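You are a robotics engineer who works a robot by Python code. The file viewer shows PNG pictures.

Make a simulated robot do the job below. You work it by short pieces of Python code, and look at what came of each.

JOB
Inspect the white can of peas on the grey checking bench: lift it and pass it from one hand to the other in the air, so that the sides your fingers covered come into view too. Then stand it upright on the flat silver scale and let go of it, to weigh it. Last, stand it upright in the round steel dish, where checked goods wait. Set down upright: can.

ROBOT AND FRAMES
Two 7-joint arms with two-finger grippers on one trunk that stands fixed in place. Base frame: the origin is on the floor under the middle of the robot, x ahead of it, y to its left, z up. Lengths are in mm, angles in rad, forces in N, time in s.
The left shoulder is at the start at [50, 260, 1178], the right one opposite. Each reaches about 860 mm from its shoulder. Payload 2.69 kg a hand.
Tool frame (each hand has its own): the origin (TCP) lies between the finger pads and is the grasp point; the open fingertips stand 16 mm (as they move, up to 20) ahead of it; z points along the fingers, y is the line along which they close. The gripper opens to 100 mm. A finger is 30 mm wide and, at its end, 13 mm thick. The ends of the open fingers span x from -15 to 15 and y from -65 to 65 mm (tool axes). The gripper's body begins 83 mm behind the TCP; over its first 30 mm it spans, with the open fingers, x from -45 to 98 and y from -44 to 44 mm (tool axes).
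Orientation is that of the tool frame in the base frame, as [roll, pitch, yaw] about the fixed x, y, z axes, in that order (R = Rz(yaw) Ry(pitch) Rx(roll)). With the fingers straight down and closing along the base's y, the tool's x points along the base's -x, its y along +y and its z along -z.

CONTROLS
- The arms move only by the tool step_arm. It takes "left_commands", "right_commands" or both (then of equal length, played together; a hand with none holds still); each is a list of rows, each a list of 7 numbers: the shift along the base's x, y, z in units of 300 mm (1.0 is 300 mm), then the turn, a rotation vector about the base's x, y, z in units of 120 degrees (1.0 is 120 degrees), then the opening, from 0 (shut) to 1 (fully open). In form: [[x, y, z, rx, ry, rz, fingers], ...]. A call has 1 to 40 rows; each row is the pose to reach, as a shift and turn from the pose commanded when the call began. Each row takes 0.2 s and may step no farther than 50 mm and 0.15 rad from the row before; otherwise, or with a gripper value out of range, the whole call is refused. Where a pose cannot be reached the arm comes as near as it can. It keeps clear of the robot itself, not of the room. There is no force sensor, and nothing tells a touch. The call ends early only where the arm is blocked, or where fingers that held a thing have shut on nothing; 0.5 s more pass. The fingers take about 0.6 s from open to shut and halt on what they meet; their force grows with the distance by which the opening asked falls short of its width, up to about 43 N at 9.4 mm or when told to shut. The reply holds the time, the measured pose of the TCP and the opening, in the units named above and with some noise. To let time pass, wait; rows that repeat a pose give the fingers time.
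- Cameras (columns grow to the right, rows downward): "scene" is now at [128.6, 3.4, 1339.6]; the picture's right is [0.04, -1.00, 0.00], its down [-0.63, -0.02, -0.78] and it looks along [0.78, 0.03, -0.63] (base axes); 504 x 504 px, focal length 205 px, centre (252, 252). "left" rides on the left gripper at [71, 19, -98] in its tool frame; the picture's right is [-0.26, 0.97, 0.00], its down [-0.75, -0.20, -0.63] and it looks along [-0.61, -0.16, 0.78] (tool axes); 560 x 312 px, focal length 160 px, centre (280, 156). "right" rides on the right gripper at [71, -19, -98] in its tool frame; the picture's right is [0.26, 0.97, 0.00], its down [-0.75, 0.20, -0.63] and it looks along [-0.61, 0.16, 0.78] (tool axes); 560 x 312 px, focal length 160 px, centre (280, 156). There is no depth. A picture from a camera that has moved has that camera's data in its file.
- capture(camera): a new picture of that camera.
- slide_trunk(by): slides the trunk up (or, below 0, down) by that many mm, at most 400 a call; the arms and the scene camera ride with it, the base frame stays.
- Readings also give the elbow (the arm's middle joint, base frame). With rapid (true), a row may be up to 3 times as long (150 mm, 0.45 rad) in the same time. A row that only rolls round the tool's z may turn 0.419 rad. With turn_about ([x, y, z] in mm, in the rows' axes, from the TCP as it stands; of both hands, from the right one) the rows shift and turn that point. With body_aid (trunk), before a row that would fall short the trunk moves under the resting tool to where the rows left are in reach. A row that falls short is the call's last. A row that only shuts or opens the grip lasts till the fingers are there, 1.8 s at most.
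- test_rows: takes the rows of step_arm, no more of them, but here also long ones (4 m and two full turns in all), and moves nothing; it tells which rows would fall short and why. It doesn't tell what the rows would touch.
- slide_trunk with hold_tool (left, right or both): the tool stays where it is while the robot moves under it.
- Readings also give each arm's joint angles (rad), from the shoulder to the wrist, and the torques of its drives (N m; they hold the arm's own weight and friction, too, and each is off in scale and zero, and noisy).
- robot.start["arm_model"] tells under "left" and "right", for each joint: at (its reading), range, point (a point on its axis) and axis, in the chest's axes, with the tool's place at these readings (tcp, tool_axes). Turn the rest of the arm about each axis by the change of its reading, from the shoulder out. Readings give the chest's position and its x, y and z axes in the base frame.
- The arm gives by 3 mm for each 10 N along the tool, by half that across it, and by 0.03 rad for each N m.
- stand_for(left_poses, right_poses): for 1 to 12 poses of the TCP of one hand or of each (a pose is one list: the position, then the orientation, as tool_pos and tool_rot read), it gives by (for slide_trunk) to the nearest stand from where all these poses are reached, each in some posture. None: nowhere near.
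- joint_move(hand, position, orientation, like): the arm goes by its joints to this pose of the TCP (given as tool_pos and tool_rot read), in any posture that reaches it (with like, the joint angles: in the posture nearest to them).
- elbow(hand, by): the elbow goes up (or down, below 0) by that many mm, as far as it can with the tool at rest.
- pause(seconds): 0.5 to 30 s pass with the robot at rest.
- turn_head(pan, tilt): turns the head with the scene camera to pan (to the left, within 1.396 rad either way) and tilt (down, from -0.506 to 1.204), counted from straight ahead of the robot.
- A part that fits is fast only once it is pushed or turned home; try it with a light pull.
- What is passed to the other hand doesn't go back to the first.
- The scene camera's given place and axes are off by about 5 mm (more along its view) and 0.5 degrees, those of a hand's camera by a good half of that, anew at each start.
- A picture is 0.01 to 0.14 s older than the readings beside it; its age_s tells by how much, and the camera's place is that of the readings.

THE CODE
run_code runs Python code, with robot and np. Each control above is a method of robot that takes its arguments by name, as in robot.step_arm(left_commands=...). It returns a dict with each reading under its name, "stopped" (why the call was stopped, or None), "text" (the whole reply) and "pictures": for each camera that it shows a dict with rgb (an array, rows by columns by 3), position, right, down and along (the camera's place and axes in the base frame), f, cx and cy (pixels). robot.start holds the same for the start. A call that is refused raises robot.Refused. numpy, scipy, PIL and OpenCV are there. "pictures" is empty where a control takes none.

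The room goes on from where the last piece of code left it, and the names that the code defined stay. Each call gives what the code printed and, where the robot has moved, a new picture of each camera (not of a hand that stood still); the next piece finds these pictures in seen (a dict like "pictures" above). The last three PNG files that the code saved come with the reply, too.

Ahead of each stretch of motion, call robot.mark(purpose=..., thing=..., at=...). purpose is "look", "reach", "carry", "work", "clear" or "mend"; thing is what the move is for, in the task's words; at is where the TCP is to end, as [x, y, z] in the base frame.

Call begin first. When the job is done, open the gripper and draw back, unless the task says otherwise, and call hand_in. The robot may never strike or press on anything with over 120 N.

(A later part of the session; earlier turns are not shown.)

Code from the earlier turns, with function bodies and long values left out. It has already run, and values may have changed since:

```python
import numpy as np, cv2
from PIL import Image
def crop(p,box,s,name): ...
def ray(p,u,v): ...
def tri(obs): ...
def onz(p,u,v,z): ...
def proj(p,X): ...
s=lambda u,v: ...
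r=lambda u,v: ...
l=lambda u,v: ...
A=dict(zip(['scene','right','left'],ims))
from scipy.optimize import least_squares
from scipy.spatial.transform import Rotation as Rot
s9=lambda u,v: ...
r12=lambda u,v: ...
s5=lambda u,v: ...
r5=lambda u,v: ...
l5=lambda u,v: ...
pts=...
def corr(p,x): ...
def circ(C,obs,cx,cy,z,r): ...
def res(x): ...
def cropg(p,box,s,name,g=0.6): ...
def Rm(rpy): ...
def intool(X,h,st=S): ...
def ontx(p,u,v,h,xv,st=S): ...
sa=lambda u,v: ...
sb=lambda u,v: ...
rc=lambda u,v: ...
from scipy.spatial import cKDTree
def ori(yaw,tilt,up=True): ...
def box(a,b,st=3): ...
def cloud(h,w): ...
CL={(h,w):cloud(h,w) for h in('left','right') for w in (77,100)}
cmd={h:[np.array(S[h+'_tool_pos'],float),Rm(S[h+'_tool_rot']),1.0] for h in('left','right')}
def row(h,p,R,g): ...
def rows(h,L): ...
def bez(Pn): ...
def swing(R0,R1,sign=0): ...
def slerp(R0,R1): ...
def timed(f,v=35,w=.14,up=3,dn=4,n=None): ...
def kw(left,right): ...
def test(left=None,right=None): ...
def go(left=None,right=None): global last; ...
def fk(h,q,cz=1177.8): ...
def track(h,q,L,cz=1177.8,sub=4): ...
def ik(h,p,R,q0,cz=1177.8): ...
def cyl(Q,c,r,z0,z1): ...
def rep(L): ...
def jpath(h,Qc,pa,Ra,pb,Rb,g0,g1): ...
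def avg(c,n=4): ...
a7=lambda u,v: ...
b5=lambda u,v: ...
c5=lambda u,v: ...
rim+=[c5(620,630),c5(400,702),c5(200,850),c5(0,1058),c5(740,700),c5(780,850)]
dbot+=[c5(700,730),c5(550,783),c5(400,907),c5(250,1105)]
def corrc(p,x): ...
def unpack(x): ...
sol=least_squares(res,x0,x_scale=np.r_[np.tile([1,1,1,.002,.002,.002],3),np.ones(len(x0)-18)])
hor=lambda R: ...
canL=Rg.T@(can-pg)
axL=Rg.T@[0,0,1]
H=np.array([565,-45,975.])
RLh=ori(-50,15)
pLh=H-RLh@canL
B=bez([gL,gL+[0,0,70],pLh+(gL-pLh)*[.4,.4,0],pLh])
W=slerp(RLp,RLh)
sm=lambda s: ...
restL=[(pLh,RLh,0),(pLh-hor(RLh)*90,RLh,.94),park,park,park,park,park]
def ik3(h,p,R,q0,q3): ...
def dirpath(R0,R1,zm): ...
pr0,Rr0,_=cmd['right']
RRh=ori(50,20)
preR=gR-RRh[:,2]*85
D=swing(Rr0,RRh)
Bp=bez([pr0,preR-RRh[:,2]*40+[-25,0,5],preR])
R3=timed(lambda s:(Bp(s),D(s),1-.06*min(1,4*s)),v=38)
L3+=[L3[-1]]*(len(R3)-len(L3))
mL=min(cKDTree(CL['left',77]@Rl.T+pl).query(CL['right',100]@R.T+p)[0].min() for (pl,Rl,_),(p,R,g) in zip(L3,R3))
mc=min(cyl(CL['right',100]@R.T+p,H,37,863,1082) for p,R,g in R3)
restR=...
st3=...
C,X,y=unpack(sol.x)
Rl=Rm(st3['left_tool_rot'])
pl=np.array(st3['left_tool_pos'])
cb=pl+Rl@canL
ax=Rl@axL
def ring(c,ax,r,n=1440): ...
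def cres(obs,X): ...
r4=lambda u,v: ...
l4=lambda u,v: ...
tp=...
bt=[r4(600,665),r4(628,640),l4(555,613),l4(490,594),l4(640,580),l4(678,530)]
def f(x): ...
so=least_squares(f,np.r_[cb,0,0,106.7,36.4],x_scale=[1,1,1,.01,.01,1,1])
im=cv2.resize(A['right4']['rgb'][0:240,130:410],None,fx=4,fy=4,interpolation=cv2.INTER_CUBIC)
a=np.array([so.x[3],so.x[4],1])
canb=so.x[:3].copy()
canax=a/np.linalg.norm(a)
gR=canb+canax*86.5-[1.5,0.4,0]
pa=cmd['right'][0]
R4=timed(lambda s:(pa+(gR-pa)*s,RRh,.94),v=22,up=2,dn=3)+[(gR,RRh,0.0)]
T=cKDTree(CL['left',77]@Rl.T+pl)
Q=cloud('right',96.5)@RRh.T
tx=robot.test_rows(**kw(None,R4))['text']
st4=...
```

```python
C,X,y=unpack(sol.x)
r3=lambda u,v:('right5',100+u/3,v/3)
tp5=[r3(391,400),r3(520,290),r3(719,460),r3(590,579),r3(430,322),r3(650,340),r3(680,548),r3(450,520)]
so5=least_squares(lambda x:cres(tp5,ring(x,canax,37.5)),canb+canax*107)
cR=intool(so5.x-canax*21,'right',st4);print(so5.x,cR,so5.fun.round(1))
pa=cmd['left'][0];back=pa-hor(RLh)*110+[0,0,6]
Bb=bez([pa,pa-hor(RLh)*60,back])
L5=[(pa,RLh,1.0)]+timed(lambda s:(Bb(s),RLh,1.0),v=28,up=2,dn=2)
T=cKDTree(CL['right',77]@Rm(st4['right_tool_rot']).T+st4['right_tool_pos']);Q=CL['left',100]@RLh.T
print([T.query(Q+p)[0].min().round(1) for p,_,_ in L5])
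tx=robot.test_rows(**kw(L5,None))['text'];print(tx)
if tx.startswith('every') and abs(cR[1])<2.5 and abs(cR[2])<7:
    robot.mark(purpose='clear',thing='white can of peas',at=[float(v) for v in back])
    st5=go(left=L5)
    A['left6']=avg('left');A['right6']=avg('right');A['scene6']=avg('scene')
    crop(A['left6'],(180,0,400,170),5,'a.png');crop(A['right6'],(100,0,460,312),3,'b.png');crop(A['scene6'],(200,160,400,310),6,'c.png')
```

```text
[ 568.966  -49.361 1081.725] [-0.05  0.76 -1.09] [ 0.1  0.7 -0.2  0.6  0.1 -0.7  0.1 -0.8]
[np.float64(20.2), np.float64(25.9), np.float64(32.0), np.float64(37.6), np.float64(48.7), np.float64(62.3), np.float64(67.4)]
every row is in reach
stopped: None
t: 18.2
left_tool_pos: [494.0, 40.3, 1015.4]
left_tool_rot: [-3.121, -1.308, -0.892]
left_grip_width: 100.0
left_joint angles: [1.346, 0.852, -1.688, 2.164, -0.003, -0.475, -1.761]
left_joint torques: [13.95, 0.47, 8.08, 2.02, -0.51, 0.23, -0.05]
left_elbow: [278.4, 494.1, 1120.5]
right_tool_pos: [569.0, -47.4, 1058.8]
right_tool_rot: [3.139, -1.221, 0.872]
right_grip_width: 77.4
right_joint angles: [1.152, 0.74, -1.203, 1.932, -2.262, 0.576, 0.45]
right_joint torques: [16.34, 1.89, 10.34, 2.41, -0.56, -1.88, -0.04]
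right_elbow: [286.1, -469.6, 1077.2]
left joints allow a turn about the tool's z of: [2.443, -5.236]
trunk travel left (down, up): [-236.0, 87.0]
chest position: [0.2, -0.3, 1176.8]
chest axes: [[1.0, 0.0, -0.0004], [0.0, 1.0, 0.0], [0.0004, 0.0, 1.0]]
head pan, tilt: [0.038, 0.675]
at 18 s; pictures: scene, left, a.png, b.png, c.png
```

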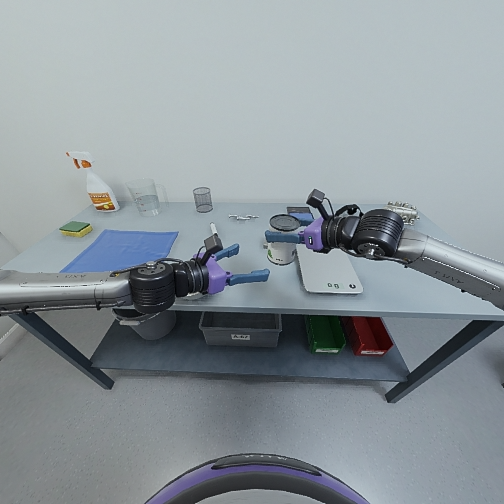

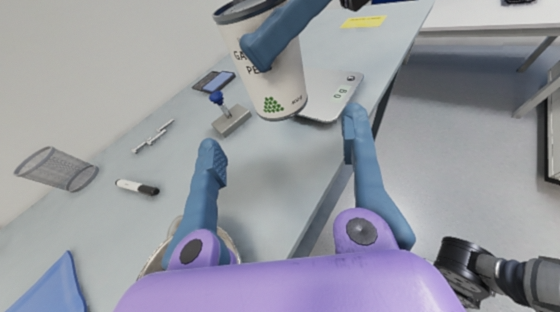

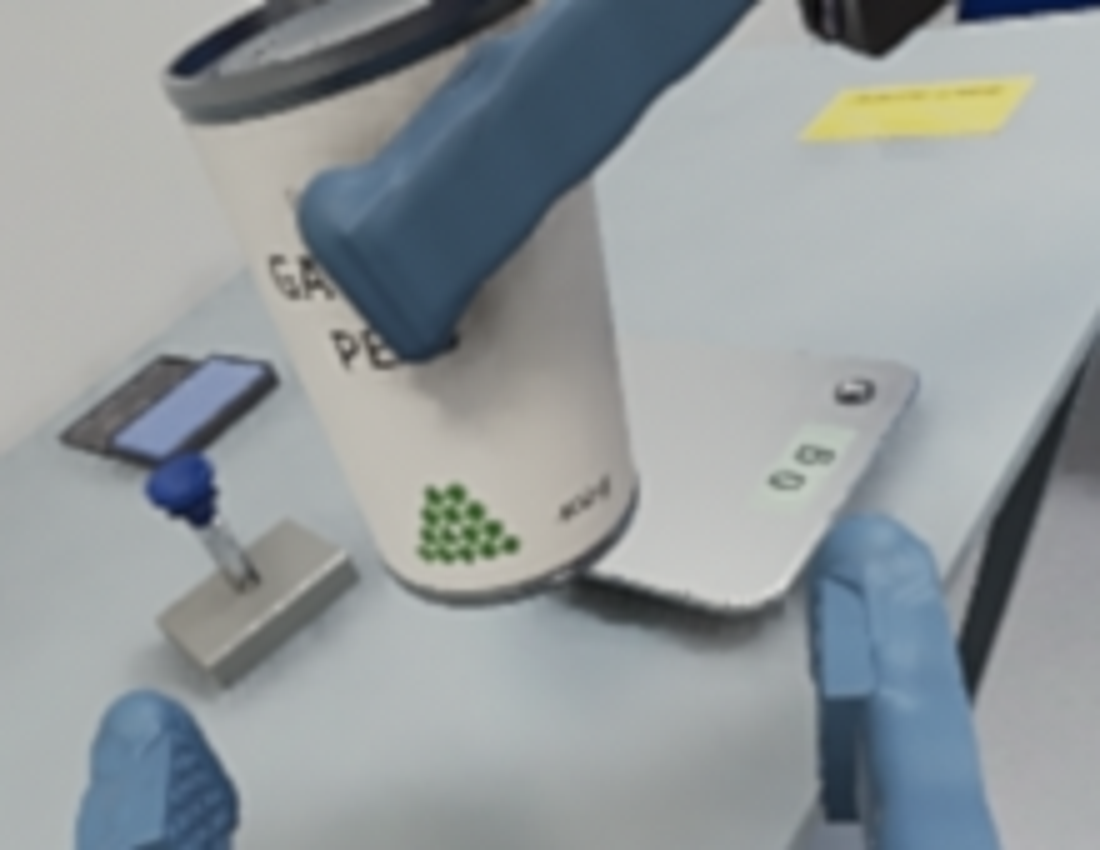

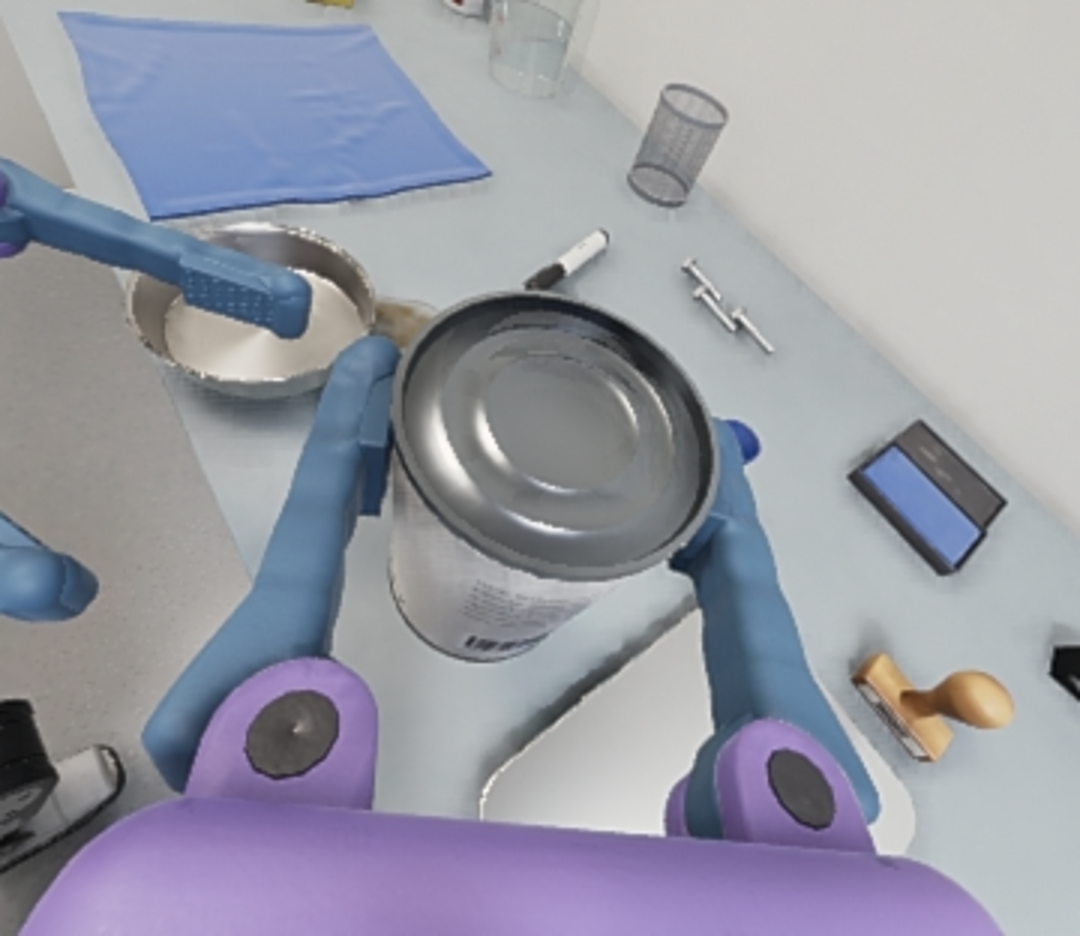

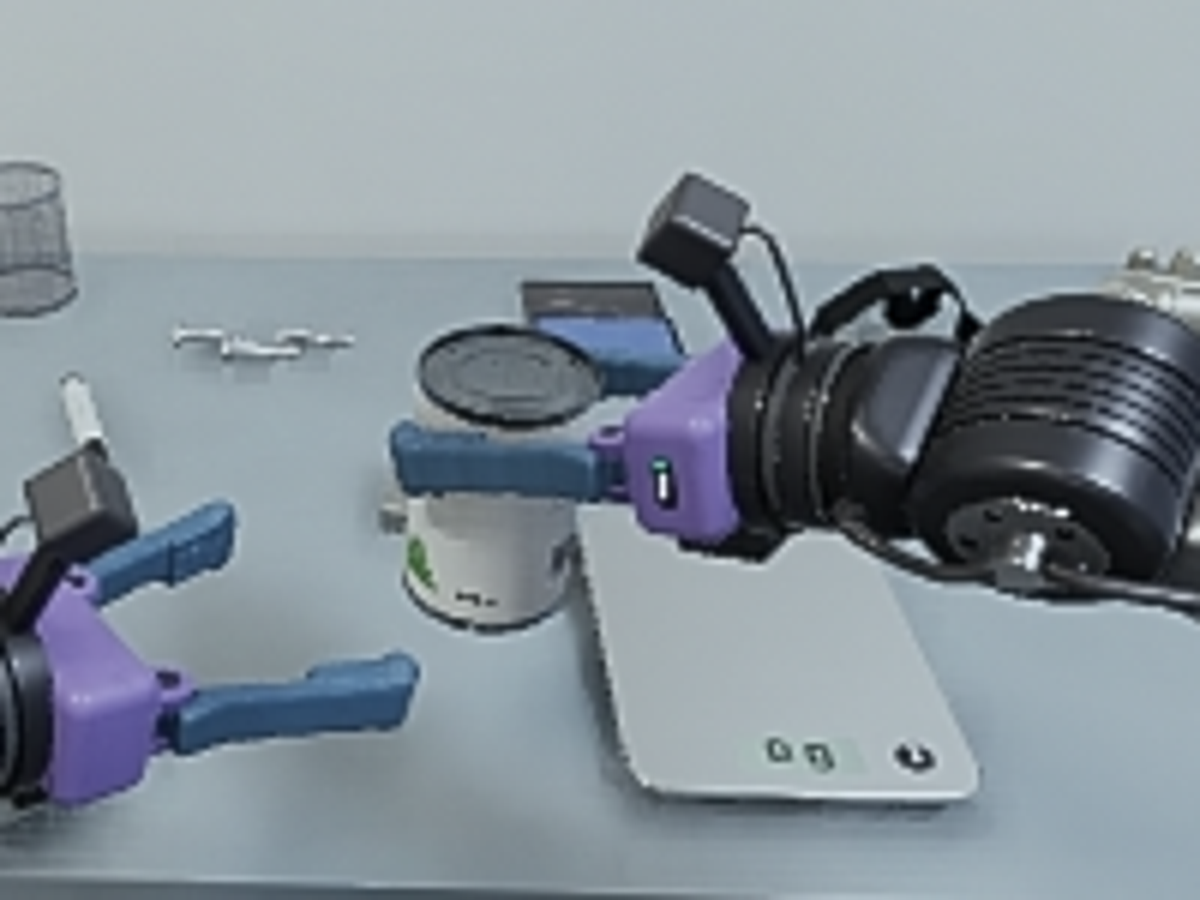

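```python
C,X,y=unpack(sol.x)
r3=lambda u,v:('right6',100+u/3,v/3);l6=lambda u,v:('left6',180+u/5,v/5)
tp=[r3(391,400),r3(520,290),r3(719,460),r3(590,579),r3(430,322),r3(650,340),r3(680,548),r3(450,520),l6(163,76),l6(205,38),l6(255,8),l6(300,68)]
bt=[r3(480,661),r3(420,638),r3(392,590),r3(530,648),l6(470,604),l6(405,586),l6(570,578),l6(630,525)]
def f(x):
    a=np.array([x[3],x[4],1]);a/=np.linalg.norm(a)
    return np.r_[cres(tp,ring(x[:3]+a*x[5],a,x[6])),cres(bt,ring(x[:3],a,x[6])),(x[5]-107.5)/2,(x[6]-37.5)/1]
so6=least_squares(f,np.r_[canb,0,0,107.5,37.5],x_scale=[1,1,1,.01,.01,1,1]);print(so6.x,so6.fun.round(1))
# centre of the scale's green display in several views
obs=[]
for c in ['left2','left4','left6','right4','right2','left']:
    u,v=proj(C[c],[551,-204,878.6]);print(c,round(u),round(v))
ims=[]
for c,hw in [('left2',36),('left3',54),('right4',27),('left6',18)]:
    u,v=proj(C[c],[551,-204,878.6]).round().astype(int)
    ims.append(np.array(Image.fromarray(A[c]['rgb']).crop((u-hw,v-hw,u+hw,v+hw)).resize((540,540),Image.BICUBIC)));print(c,u-hw,v-hw,540/2/hw)
Image.fromarray(np.vstack([np.hstack(ims[:2]),np.hstack(ims[2:])])).save('a.png')
```

```text
[569.161 -46.232 971.743   0.019  -0.015 107.501  38.229] [ 0.2  0.9  0.3  0.6  0.1 -0.2  0.2 -0.6 -0.8  0.2  0.5  0.5 -0.3  0.2 -0.1 -0.6 -0.  -0.8  0.4  0.2  0.   0.7]
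left2 442 68
left4 358 127
left6 340 93
right4 296 247
right2 241 147
left 163 136
left2 406 32 7.5
left3 474 27 5.0
right4 269 220 10.0
left6 322 75 15.0
at 18 s; pictures: a.png
```

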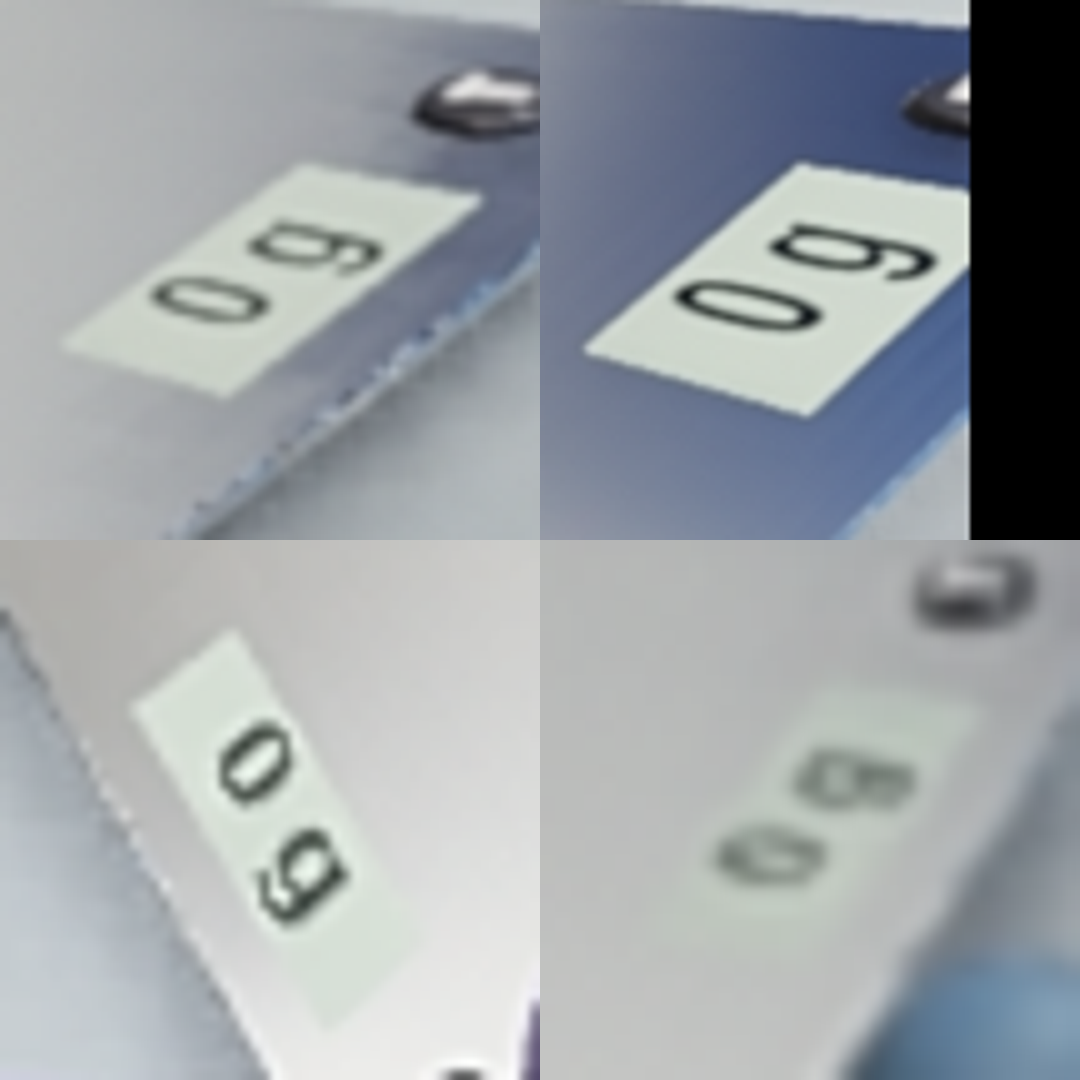

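```python
q1=lambda u,v:(C['left2'],406+u/7.5,32+v/7.5);q2=lambda u,v:(C['left3'],474+(u-540)/5,27+v/5)
q3_=lambda u,v:(C['right4'],269+u/10,220+(v-540)/10);q4=lambda u,v:(C['left6'],322+(u-540)/15,75+(v-540)/15)
T_=[tri([q1(211,300),q2(747,307),q3_(256,764),q4(770,857)]),tri([q1(58,347),q2(582,350),q3_(234,627)]),tri([q1(226,401),q2(808,418),q3_(129,707)])]
print(T_);zs=np.mean([t[0][2] for t in T_])
a=np.array([so6.x[3],so6.x[4],1]);a/=np.linalg.norm(a)
Rr=Rm(st5['right_tool_rot']);pr=np.array(st5['right_tool_pos'])
canR=Rr.T@(so6.x[:3]-pr);axR=Rr.T@a;off=pr-cmd['right'][0];print(canR,axR,off)
fix=Rot.from_rotvec(np.cross(a,[0,0,1])*.9).as_matrix()
Rz=lambda d:Rot.from_euler('z',d,degrees=True).as_matrix()
RS=Rz(-20)@fix@RRh
cs=np.array([638,-202,zs])
pS=cs-RS@canR-off*[1,1,0]+[0,0,-0.7];print(pS)
pa=cmd['right'][0]
Bs=bez([pa,pa+(pS-pa)*[.75,.75,0.05],pS+[0,0,70],pS+[0,0,7]]);Ws=slerp(cmd['right'][1],RS)
R6=timed(lambda s:(Bs(s),Ws(min(1,s/.8)),0.0),v=28,up=3,dn=4)
R6=R6[:-1]+[(pS+[0,0,4],RS,0.),(pS+[0,0,1.3],RS,0.),(pS,RS,0.)]
pl0=cmd['left'][0];pP=np.array([515,385,1045.]);RP=ori(-30,15)
Bl=bez([pl0,pl0+[-25,120,20],pP]);Wl=slerp(cmd['left'][1],RP)
L6=timed(lambda s:(Bl(s),Wl(s),1.0),n=len(R6))
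print(len(R6),[p.round(1).tolist() for p,_,_ in R6]);print(max(np.linalg.norm(b[0]-a_[0]) for a_,b in zip(L6,L6[1:])))
rest=[(pS+[0,0,55],RS,0),([556,207,1020],ori(60,20),0),([556,207,952],ori(60,20),0),([511,129,1010],ori(60,20),1)]
test(left=L6+[L6[-1]]*4,right=R6+rest)
print(cKDTree(CL['left',100]@RP.T+pP).query(CL['right',100]@ori(60,20).T+[556,207,1020])[0].min())
```

```text
[(array([ 553.5, -196.9,  876. ]), array([1.3, 0.8, 0.5, 0.8])), (array([ 563.4, -176.3,  876.5]), array([0.7, 0.8, 0.2])), (array([ 538.9, -176. ,  876.2]), array([1. , 0.7, 0.4]))]
[-81.443  -0.708  30.77 ] [ 0.939  0.025 -0.342] [ 1.99  -0.465 -1.922]
[ 634.452 -201.085  962.583]
14 [[568.7, -50.8, 1060.5], [573.8, -62.4, 1059.9], [582.3, -81.8, 1058.5], [592.4, -104.9, 1055.8], [602.4, -127.8, 1051.6], [612.2, -150.3, 1045.0], [621.5, -171.4, 1034.4], [629.0, -188.7, 1017.6], [633.0, -197.7, 997.8], [634.2, -200.5, 982.3], [634.4, -201.1, 972.8], [634.5, -201.1, 966.6], [634.5, -201.1, 963.9], [634.5, -201.1, 962.6]]
33.16927059659488
every row is in reach
70.12438386725182
at 18 s; pictures: scene
```

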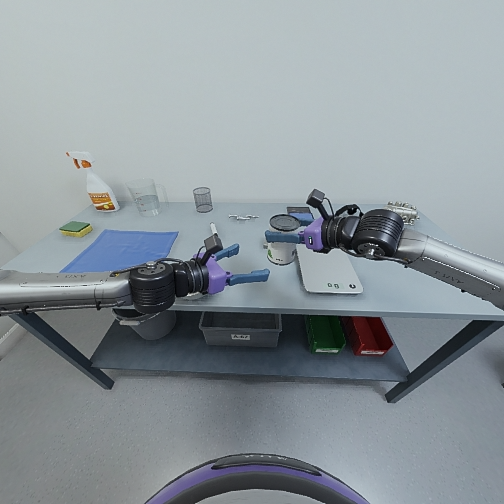

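```python
R6=[(p+[0,0,0.6*i/(len(R6)-1)],R,g) for i,(p,R,g) in enumerate(R6)];pS=R6[-1][0]
pP=np.array([515,400,1045.]);Bl=bez([pl0,pl0+[-25,120,20],pP])
L6=timed(lambda s:(Bl(s),Wl(s),1.0),n=len(R6))
robot.mark(purpose='carry',thing='white can of peas to the flat silver scale',at=[float(v) for v in pS])
st6=go(left=L6,right=R6)
A['left7']=avg('left');A['right7']=avg('right');A['scene7']=avg('scene')
crop(A['left7'],(200,0,440,220),5,'a.png');crop(A['right7'],(100,0,460,312),3,'b.png');crop(A['scene7'],(270,200,430,320),7,'c.png')
```

```text
stopped: None
t: 22.6
left_tool_pos: [514.6, 399.9, 1045.6]
left_tool_rot: [3.132, -1.309, -0.508]
left_grip_width: 100.0
left_joint angles: [0.197, 1.717, -0.557, 1.997, 0.686, 0.185, -2.314]
left_joint torques: [7.41, 12.06, 8.49, 0.26, 0.09, 0.53, -0.05]
left_elbow: [57.9, 585.2, 1216.5]
right_tool_pos: [636.7, -201.2, 966.6]
right_tool_rot: [3.071, -1.222, 0.592]
right_grip_width: 77.4
right_joint angles: [0.873, 0.89, -1.075, 1.765, -2.592, 0.429, 0.614]
right_joint torques: [11.36, 5.98, 5.45, 3.01, -0.05, -0.6, -0.09]
right_elbow: [226.9, -503.8, 1042.5]
left joints allow a turn about the tool's z of: [2.094, -5.76]
right joints allow a turn about the tool's z of: [3.665, -4.014]
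trunk travel left (down, up): [-236.0, 87.0]
chest position: [0.6, -0.3, 1177.2]
chest axes: [[1.0, 0.0, 0.0002], [0.0, 1.0, -0.0001], [-0.0002, 0.0001, 1.0]]
head pan, tilt: [0.038, 0.675]
at 23 s; pictures: scene, right, left, a.png, b.png, c.png
```

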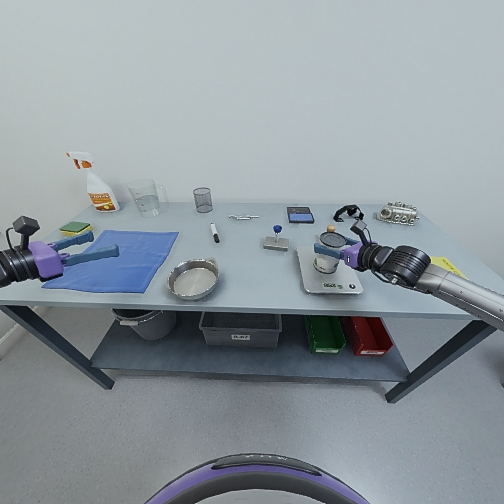

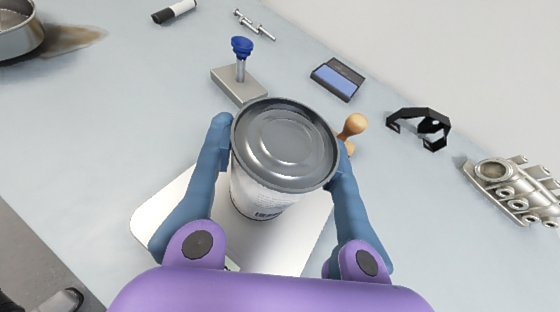

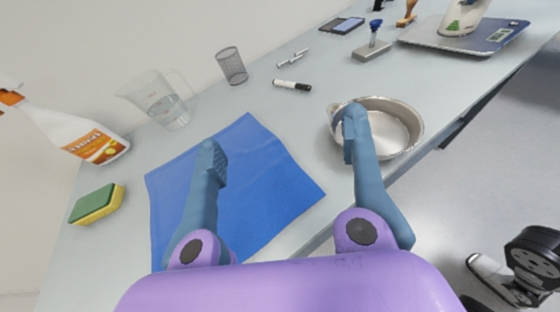

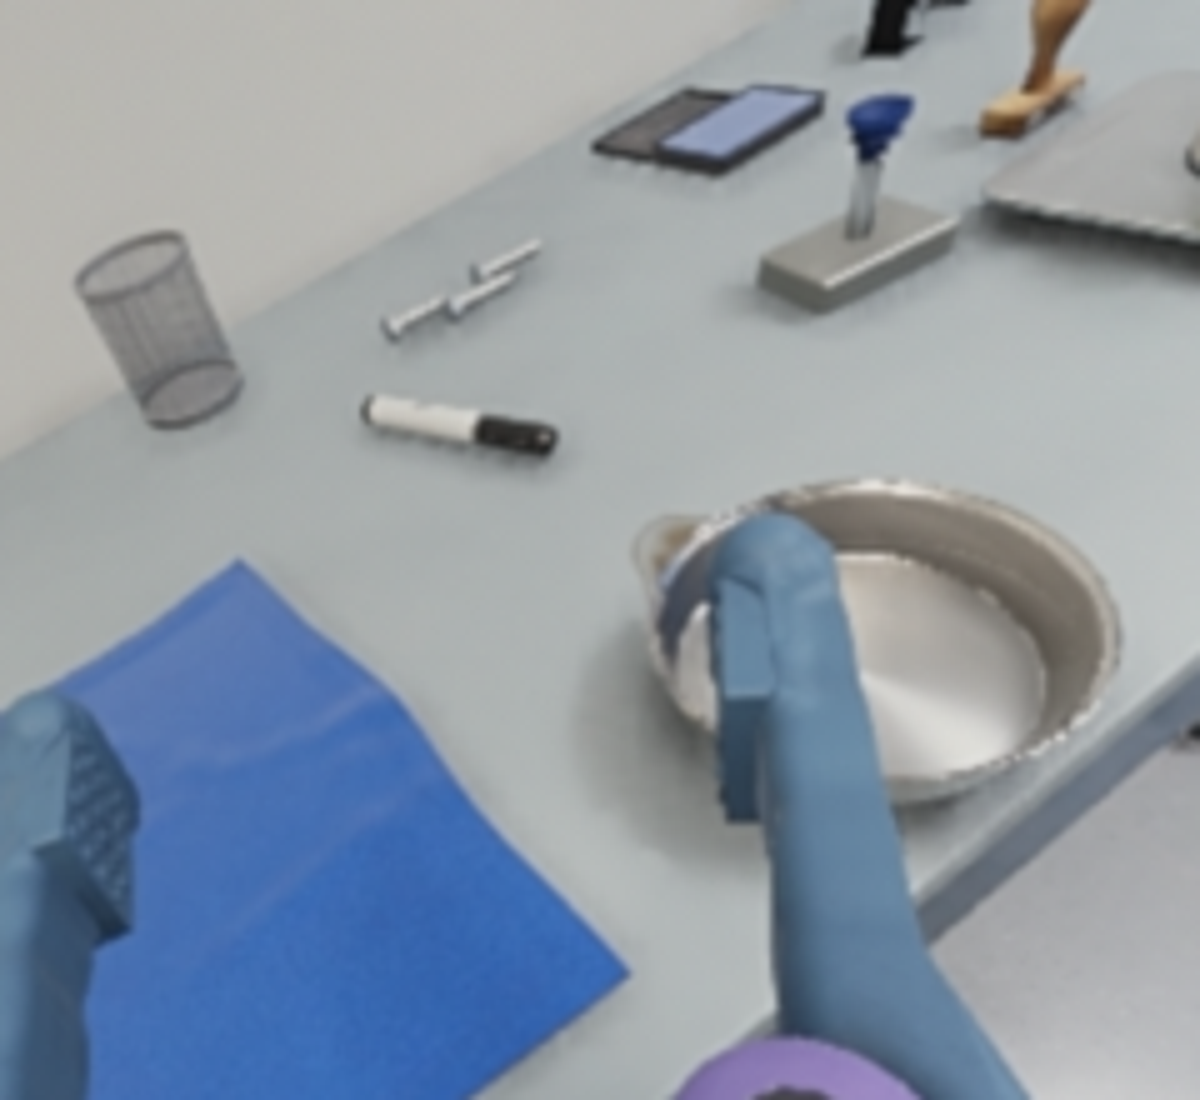

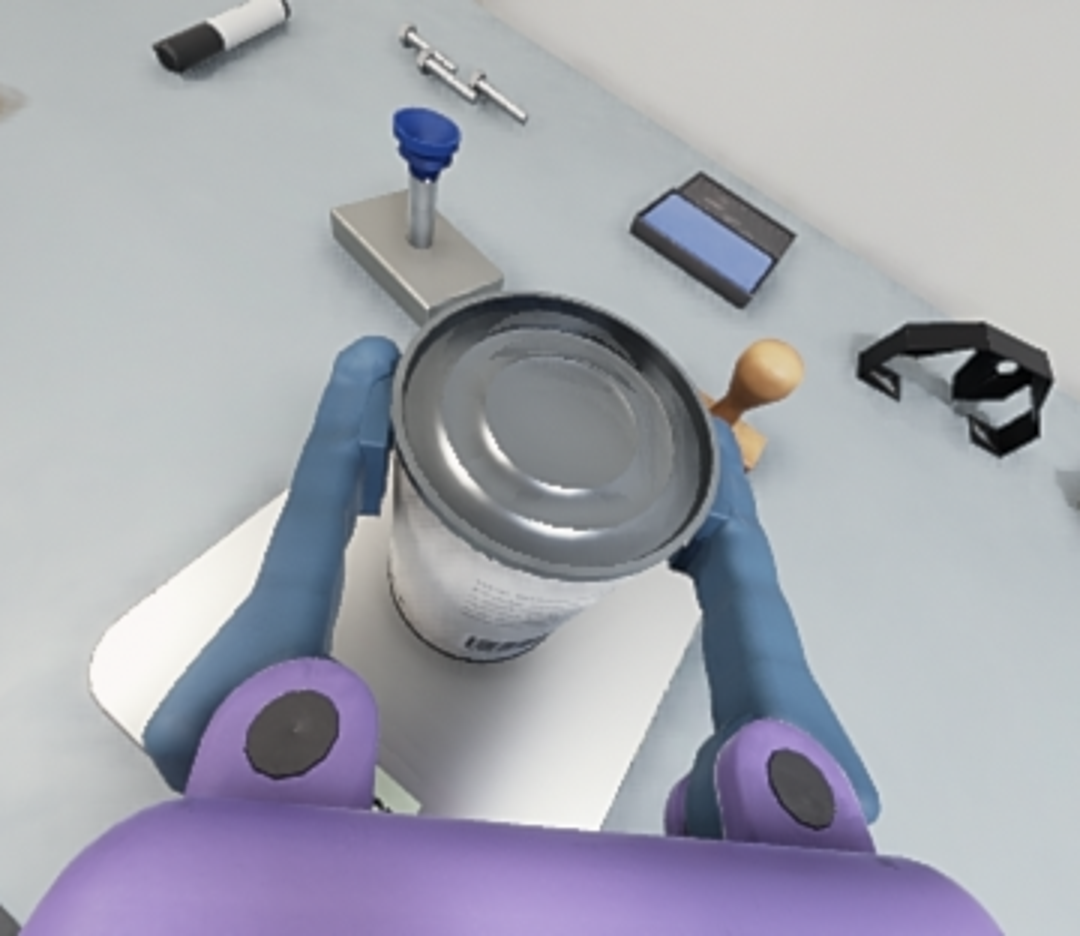

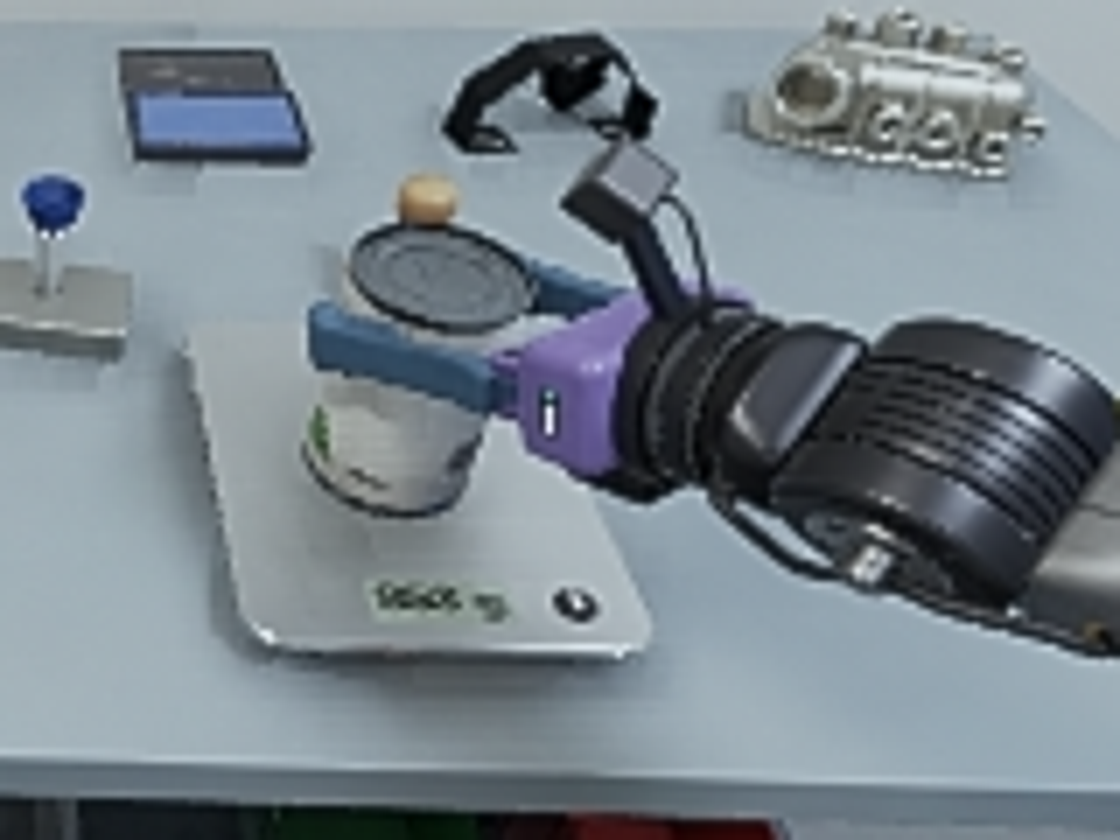

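```python
RS2=ori(30,20)
pB=pS-hor(RS2)*58+[0,0,8];Wb=slerp(RS,RS2)
R7=[(pS,RS,1.0)]+timed(lambda s:(pS+(pB-pS)*s,Wb(s),1.0),v=24,up=2,dn=2)
robot.mark(purpose='clear',thing='white can of peas on the flat silver scale',at=[float(v) for v in pB])
st7=go(right=R7)
st7=robot.pause(seconds=1.5)
A['right8']=avg('right');A['scene8']=avg('scene');A['left8']=avg('left')
crop(A['right8'],(130,40,410,290),4,'a.png');crop(A['scene8'],(270,200,430,320),7,'b.png');crop(A['left8'],(315,80,435,175),9,'c.png')
```

```text
stopped: None
t: 24.4
left_tool_pos: [514.8, 399.6, 1045.7]
left_tool_rot: [3.134, -1.309, -0.513]
left_grip_width: 100.0
left_joint angles: [0.197, 1.717, -0.557, 1.997, 0.686, 0.185, -2.314]
left_joint torques: [7.36, 11.93, 8.61, 0.09, 0.02, 0.53, -0.01]
left_elbow: [57.9, 585.2, 1216.5]
right_tool_pos: [585.5, -230.2, 971.9]
right_tool_rot: [3.127, -1.227, 0.538]
right_grip_width: 99.8
right_joint angles: [0.742, 1.052, -0.986, 1.946, -2.62, 0.415, 0.681]
right_joint torques: [11.93, 7.41, 7.46, 2.7, -0.25, -0.97, -0.12]
right_elbow: [180.1, -536.9, 1056.2]
right joints allow a turn about the tool's z of: [3.665, -4.014]
trunk travel left (down, up): [-236.0, 87.0]
chest position: [0.8, -0.4, 1177.1]
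chest axes: [[1.0, 0.0, 0.0], [0.0, 1.0, 0.0], [0.0, 0.0, 1.0]]
head pan, tilt: [0.038, 0.675]
at 26 s; pictures: scene, right, a.png, b.png, c.png
```

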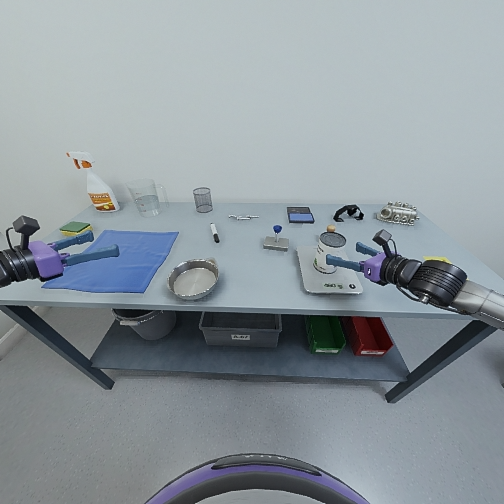

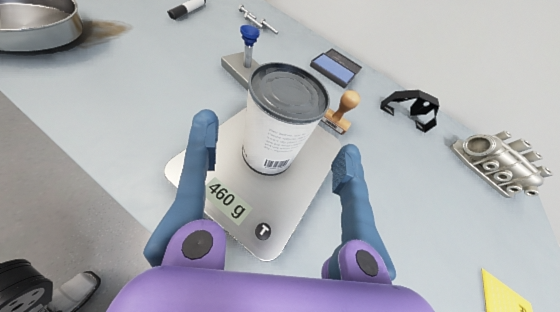

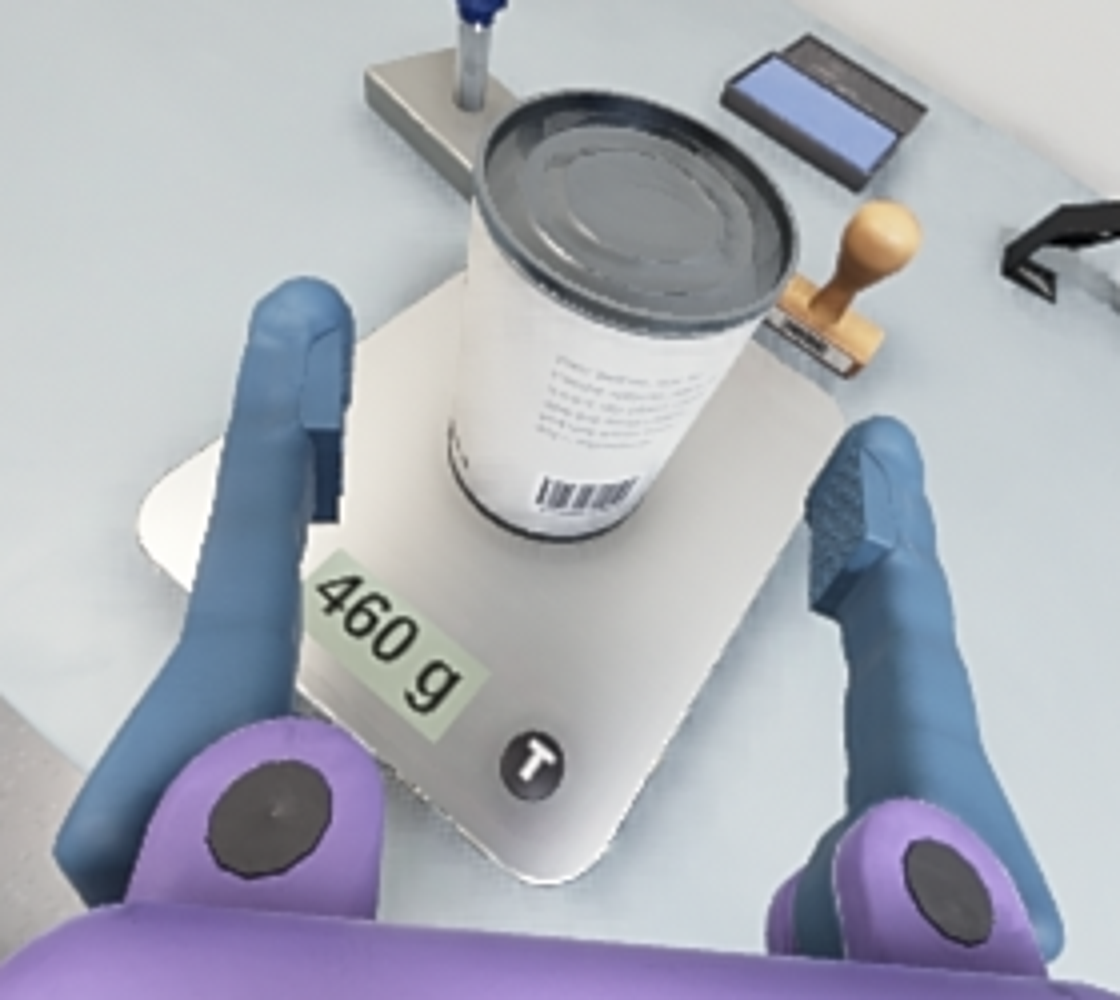

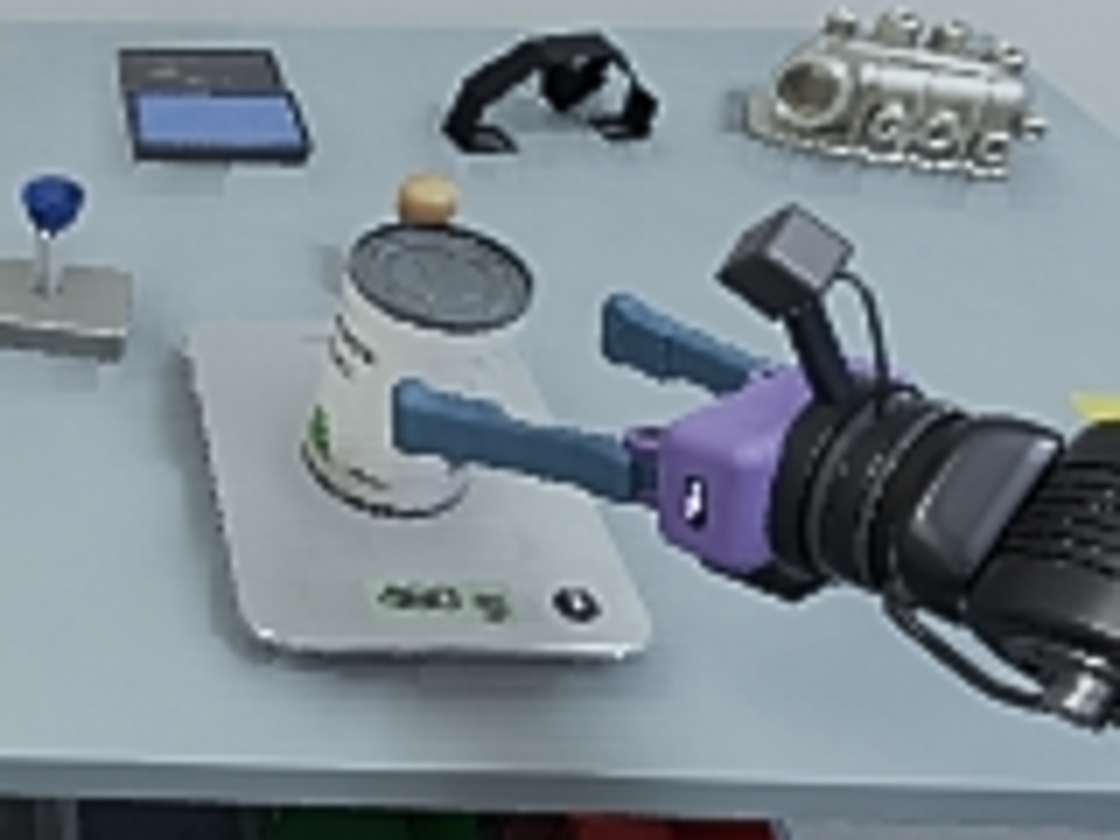

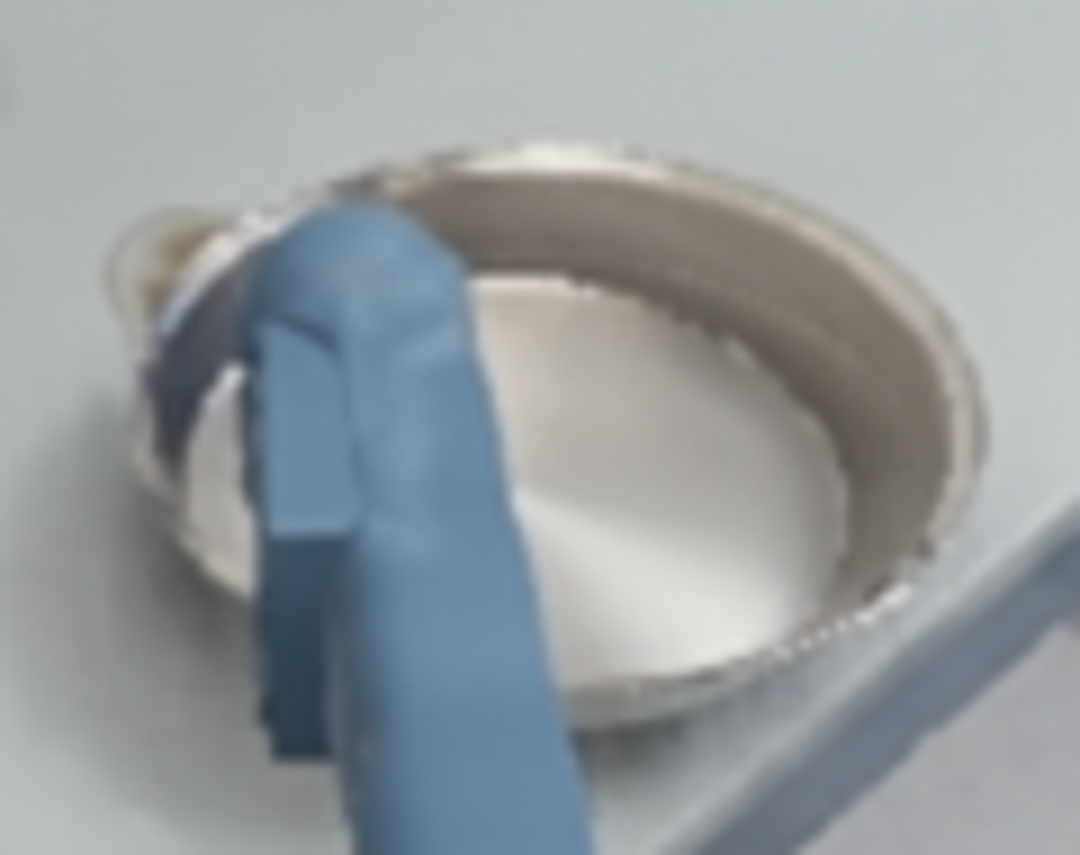

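```python
C,X,y=unpack(sol.x)
r8=lambda u,v:('right8',130+u/4,40+v/4)
tp=[r8(472,175),r8(580,88),r8(800,250),r8(720,130),r8(505,113),r8(680,325),r8(540,272),r8(770,302)]
bt=[r8(565,543),r8(490,521),r8(450,465),r8(625,522)]
Z=np.array([0,0,1.])
so8=least_squares(lambda x:np.r_[cres(tp,ring(x[:3]+Z*107.5,Z,x[3])),cres(bt,ring(x[:3],Z,x[3])),(x[3]-37.7)/.5,(x[2]-879)/1.5],[637,-202,879,37.7]);print(so8.x,so8.fun.round(1))
l8=lambda u,v:('left8',315+u/9,80+v/9);r3=lambda u,v:('right6',100+u/3,v/3)
rim2=rim+[l8(560,142),l8(800,210),l8(988,420),l8(900,602),l8(640,695),l8(250,215),l8(135,420),r3(126,305),r3(260,223),r3(376,305),r3(250,384),r3(335,242),r3(170,362)]
db2=dbot+[l8(520,274),l8(700,325),l8(848,500),l8(185,480),l8(810,405),r3(163,330),r3(325,281),r3(362,320)]
a1=least_squares(lambda x:cres(rim2,ring(x[:3],Z,x[3])),[556,207,900,75.]);print('rim',a1.x,a1.fun.round(1))
a2=least_squares(lambda x:np.r_[cres(db2,ring(x[:3],Z,x[3])),(x[:2]-a1.x[:2])],[556,207,870,64.]);print('floor',a2.x,a2.fun.round(1))
print(tri([(C[c],u,v) for c,u,v in pts['dishc']+[l8(497,485),r3(265,333)]]))
```

```text
[ 636.921 -202.235  879.839   37.674] [ 0.2  0.4 -0.1  0.6 -0.8 -0.  -0.3 -0.5  0.4  0.6  0.2  0.3 -0.1  0.6]
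rim [556.051 207.534 900.603  75.587] [-0.8 -0.2 -0.2  0.1  0.6 -0.  -0.8 -1.   0.  -0.2  0.  -0.9  0.2 -0.1  0.7  1.   0.3  0.2 -0.  -1.4 -0.3  0.7  0.9 -0.2 -0.9 -0.5 -0.1 -0.6  0.7
  0.4 -0.3]
floor [555.666 207.614 872.269  63.706] [-0.3  0.   1.1 -0.1 -0.2  0.1 -0.   0.3 -0.1  0.   0.4 -0.4  0.3 -0.4 -0.1 -0.4  0.1  0.7 -0.5  0.2 -0.4  0.1]
(array([554.8, 206.4, 870.4]), array([1.9, 3.7, 1.1, 4.7]))
at 26 s; pictures: none, as the robot has not moved
```

```python
cs=np.array([636.9,-202.2,879.7])
g2=cs+[0,0,81]-hor(RS2)*0.5-[1.6,0,0]
pa=cmd['right'][0]
R8=timed(lambda s:(pa+(g2-pa)*s,RS2,1.0),v=24,up=2,dn=2)+[(g2,RS2,0.0)]
RD=ori(60,20)
def carry(g2,pD):
    Bc=bez([g2,g2+[0,0,85],g2+(pD-g2)*[.15,.15,0]+[0,0,72],pD+(g2-pD)*[.12,.12,0]+[0,0,85],pD+[0,0,100],pD+[0,0,50],pD+[0,0,7]]);Wc=slerp(RS2,RD)
    R=timed(lambda s:(Bc(s),Wc(sm(s/.8)),0.0),v=34,up=3,dn=4)
    return R[:-1]+[(pD+[0,0,5],RD,0.),(pD+[0,0,1.5],RD,0.),(pD,RD,0.)]
pD=np.array([555,207,g2[2]-9])
R9=carry(g2,pD)
print(len(R9),[(p-[0,0,81]).round().tolist() for p,_,_ in R9])
tx=robot.test_rows(**kw(None,R8+R9+[(pD-RD[:,2]*70,RD,1),([480,70,1030],RD,1)]))['text'];print(tx)
if tx.startswith('every'):
    robot.mark(purpose='reach',thing='white can of peas',at=[float(v) for v in g2])
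    st8=go(right=R8)
```

```text
21 [[635.0, -202.0, 885.0], [634.0, -200.0, 901.0], [632.0, -186.0, 923.0], [626.0, -157.0, 937.0], [620.0, -127.0, 944.0], [614.0, -95.0, 948.0], [608.0, -64.0, 951.0], [602.0, -32.0, 952.0], [596.0, -1.0, 953.0], [589.0, 31.0, 954.0], [583.0, 62.0, 953.0], [577.0, 94.0, 952.0], [571.0, 125.0, 950.0], [565.0, 156.0, 945.0], [559.0, 186.0, 934.0], [556.0, 203.0, 913.0], [555.0, 207.0, 894.0], [555.0, 207.0, 882.0], [555.0, 207.0, 876.0], [555.0, 207.0, 872.0], [555.0, 207.0, 871.0]]
every row is in reach
stopped: None
t: 28.3
left_tool_pos: [514.7, 399.7, 1045.6]
left_tool_rot: [3.134, -1.309, -0.511]
left_grip_width: 100.0
left_joint angles: [0.199, 1.717, -0.559, 1.997, 0.688, 0.185, -2.316]
left_joint torques: [7.51, 12.51, 8.32, -0.1, 0.07, 0.6, -0.02]
left_elbow: [57.9, 585.2, 1216.5]
right_tool_pos: [636.1, -202.6, 959.9]
right_tool_rot: [3.127, -1.218, 0.539]
right_grip_width: 76.5
right_joint angles: [0.867, 0.89, -1.08, 1.754, -2.571, 0.414, 0.609]
right_joint torques: [13.68, 6.09, 8.32, 2.73, -0.35, -1.05, 0.02]
right_elbow: [226.0, -505.8, 1040.6]
right joints allow a turn about the tool's z of: [3.665, -4.014]
trunk travel left (down, up): [-236.0, 87.0]
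chest position: [0.8, -0.3, 1177.6]
chest axes: [[1.0, 0.0, 0.0], [0.0, 1.0, -0.0001], [0.0, 0.0001, 1.0]]
head pan, tilt: [0.038, 0.675]
at 28 s; pictures: scene, right
```

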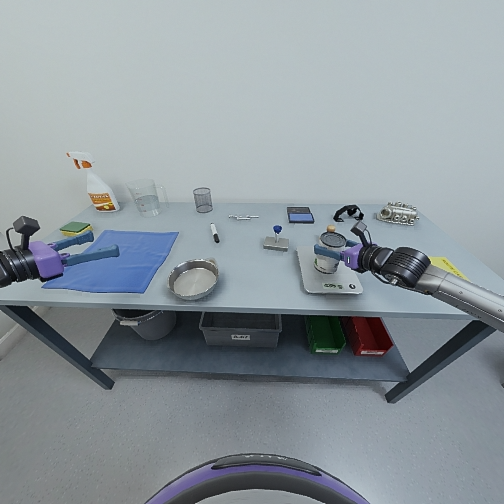

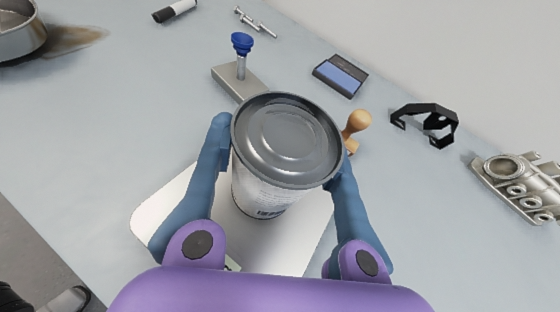

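```python
pD=np.array([555,207,951.0]);R9=carry(g2,pD)
robot.mark(purpose='carry',thing='white can of peas to the round steel dish',at=[float(v) for v in pD])
st9=go(right=R9)
A['right9']=avg('right');A['scene9']=avg('scene');A['left9']=avg('left')
crop(A['right9'],(100,0,460,312),3,'a.png');crop(A['scene9'],(130,210,290,330),7,'b.png');crop(A['left9'],(310,20,450,175),7,'c.png')
```

```text
stopped: None
t: 32.7
left_tool_pos: [514.4, 399.6, 1045.8]
left_tool_rot: [3.134, -1.309, -0.513]
left_grip_width: 100.0
left_joint angles: [0.197, 1.717, -0.557, 1.997, 0.686, 0.185, -2.314]
left_joint torques: [7.92, 11.81, 8.3, -0.29, 0.06, 0.63, -0.07]
left_elbow: [57.9, 585.2, 1216.5]
right_tool_pos: [556.0, 208.1, 956.8]
right_tool_rot: [3.127, -1.223, 1.062]
right_grip_width: 76.5
right_joint angles: [1.054, 0.049, -1.353, 1.365, -2.55, 0.452, 0.457]
right_joint torques: [11.88, -1.1, 4.44, 2.52, -0.03, -0.08, -0.05]
right_elbow: [338.3, -256.3, 1016.4]
right joints allow a turn about the tool's z of: [1.222, -4.189]
trunk travel left (down, up): [-236.0, 87.0]
chest position: [0.4, -0.5, 1177.2]
chest axes: [[1.0, 0.0, 0.0005], [0.0, 1.0, 0.0001], [-0.0005, -0.0001, 1.0]]
head pan, tilt: [0.038, 0.675]
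at 33 s; pictures: scene, right, a.png, b.png, c.png
```

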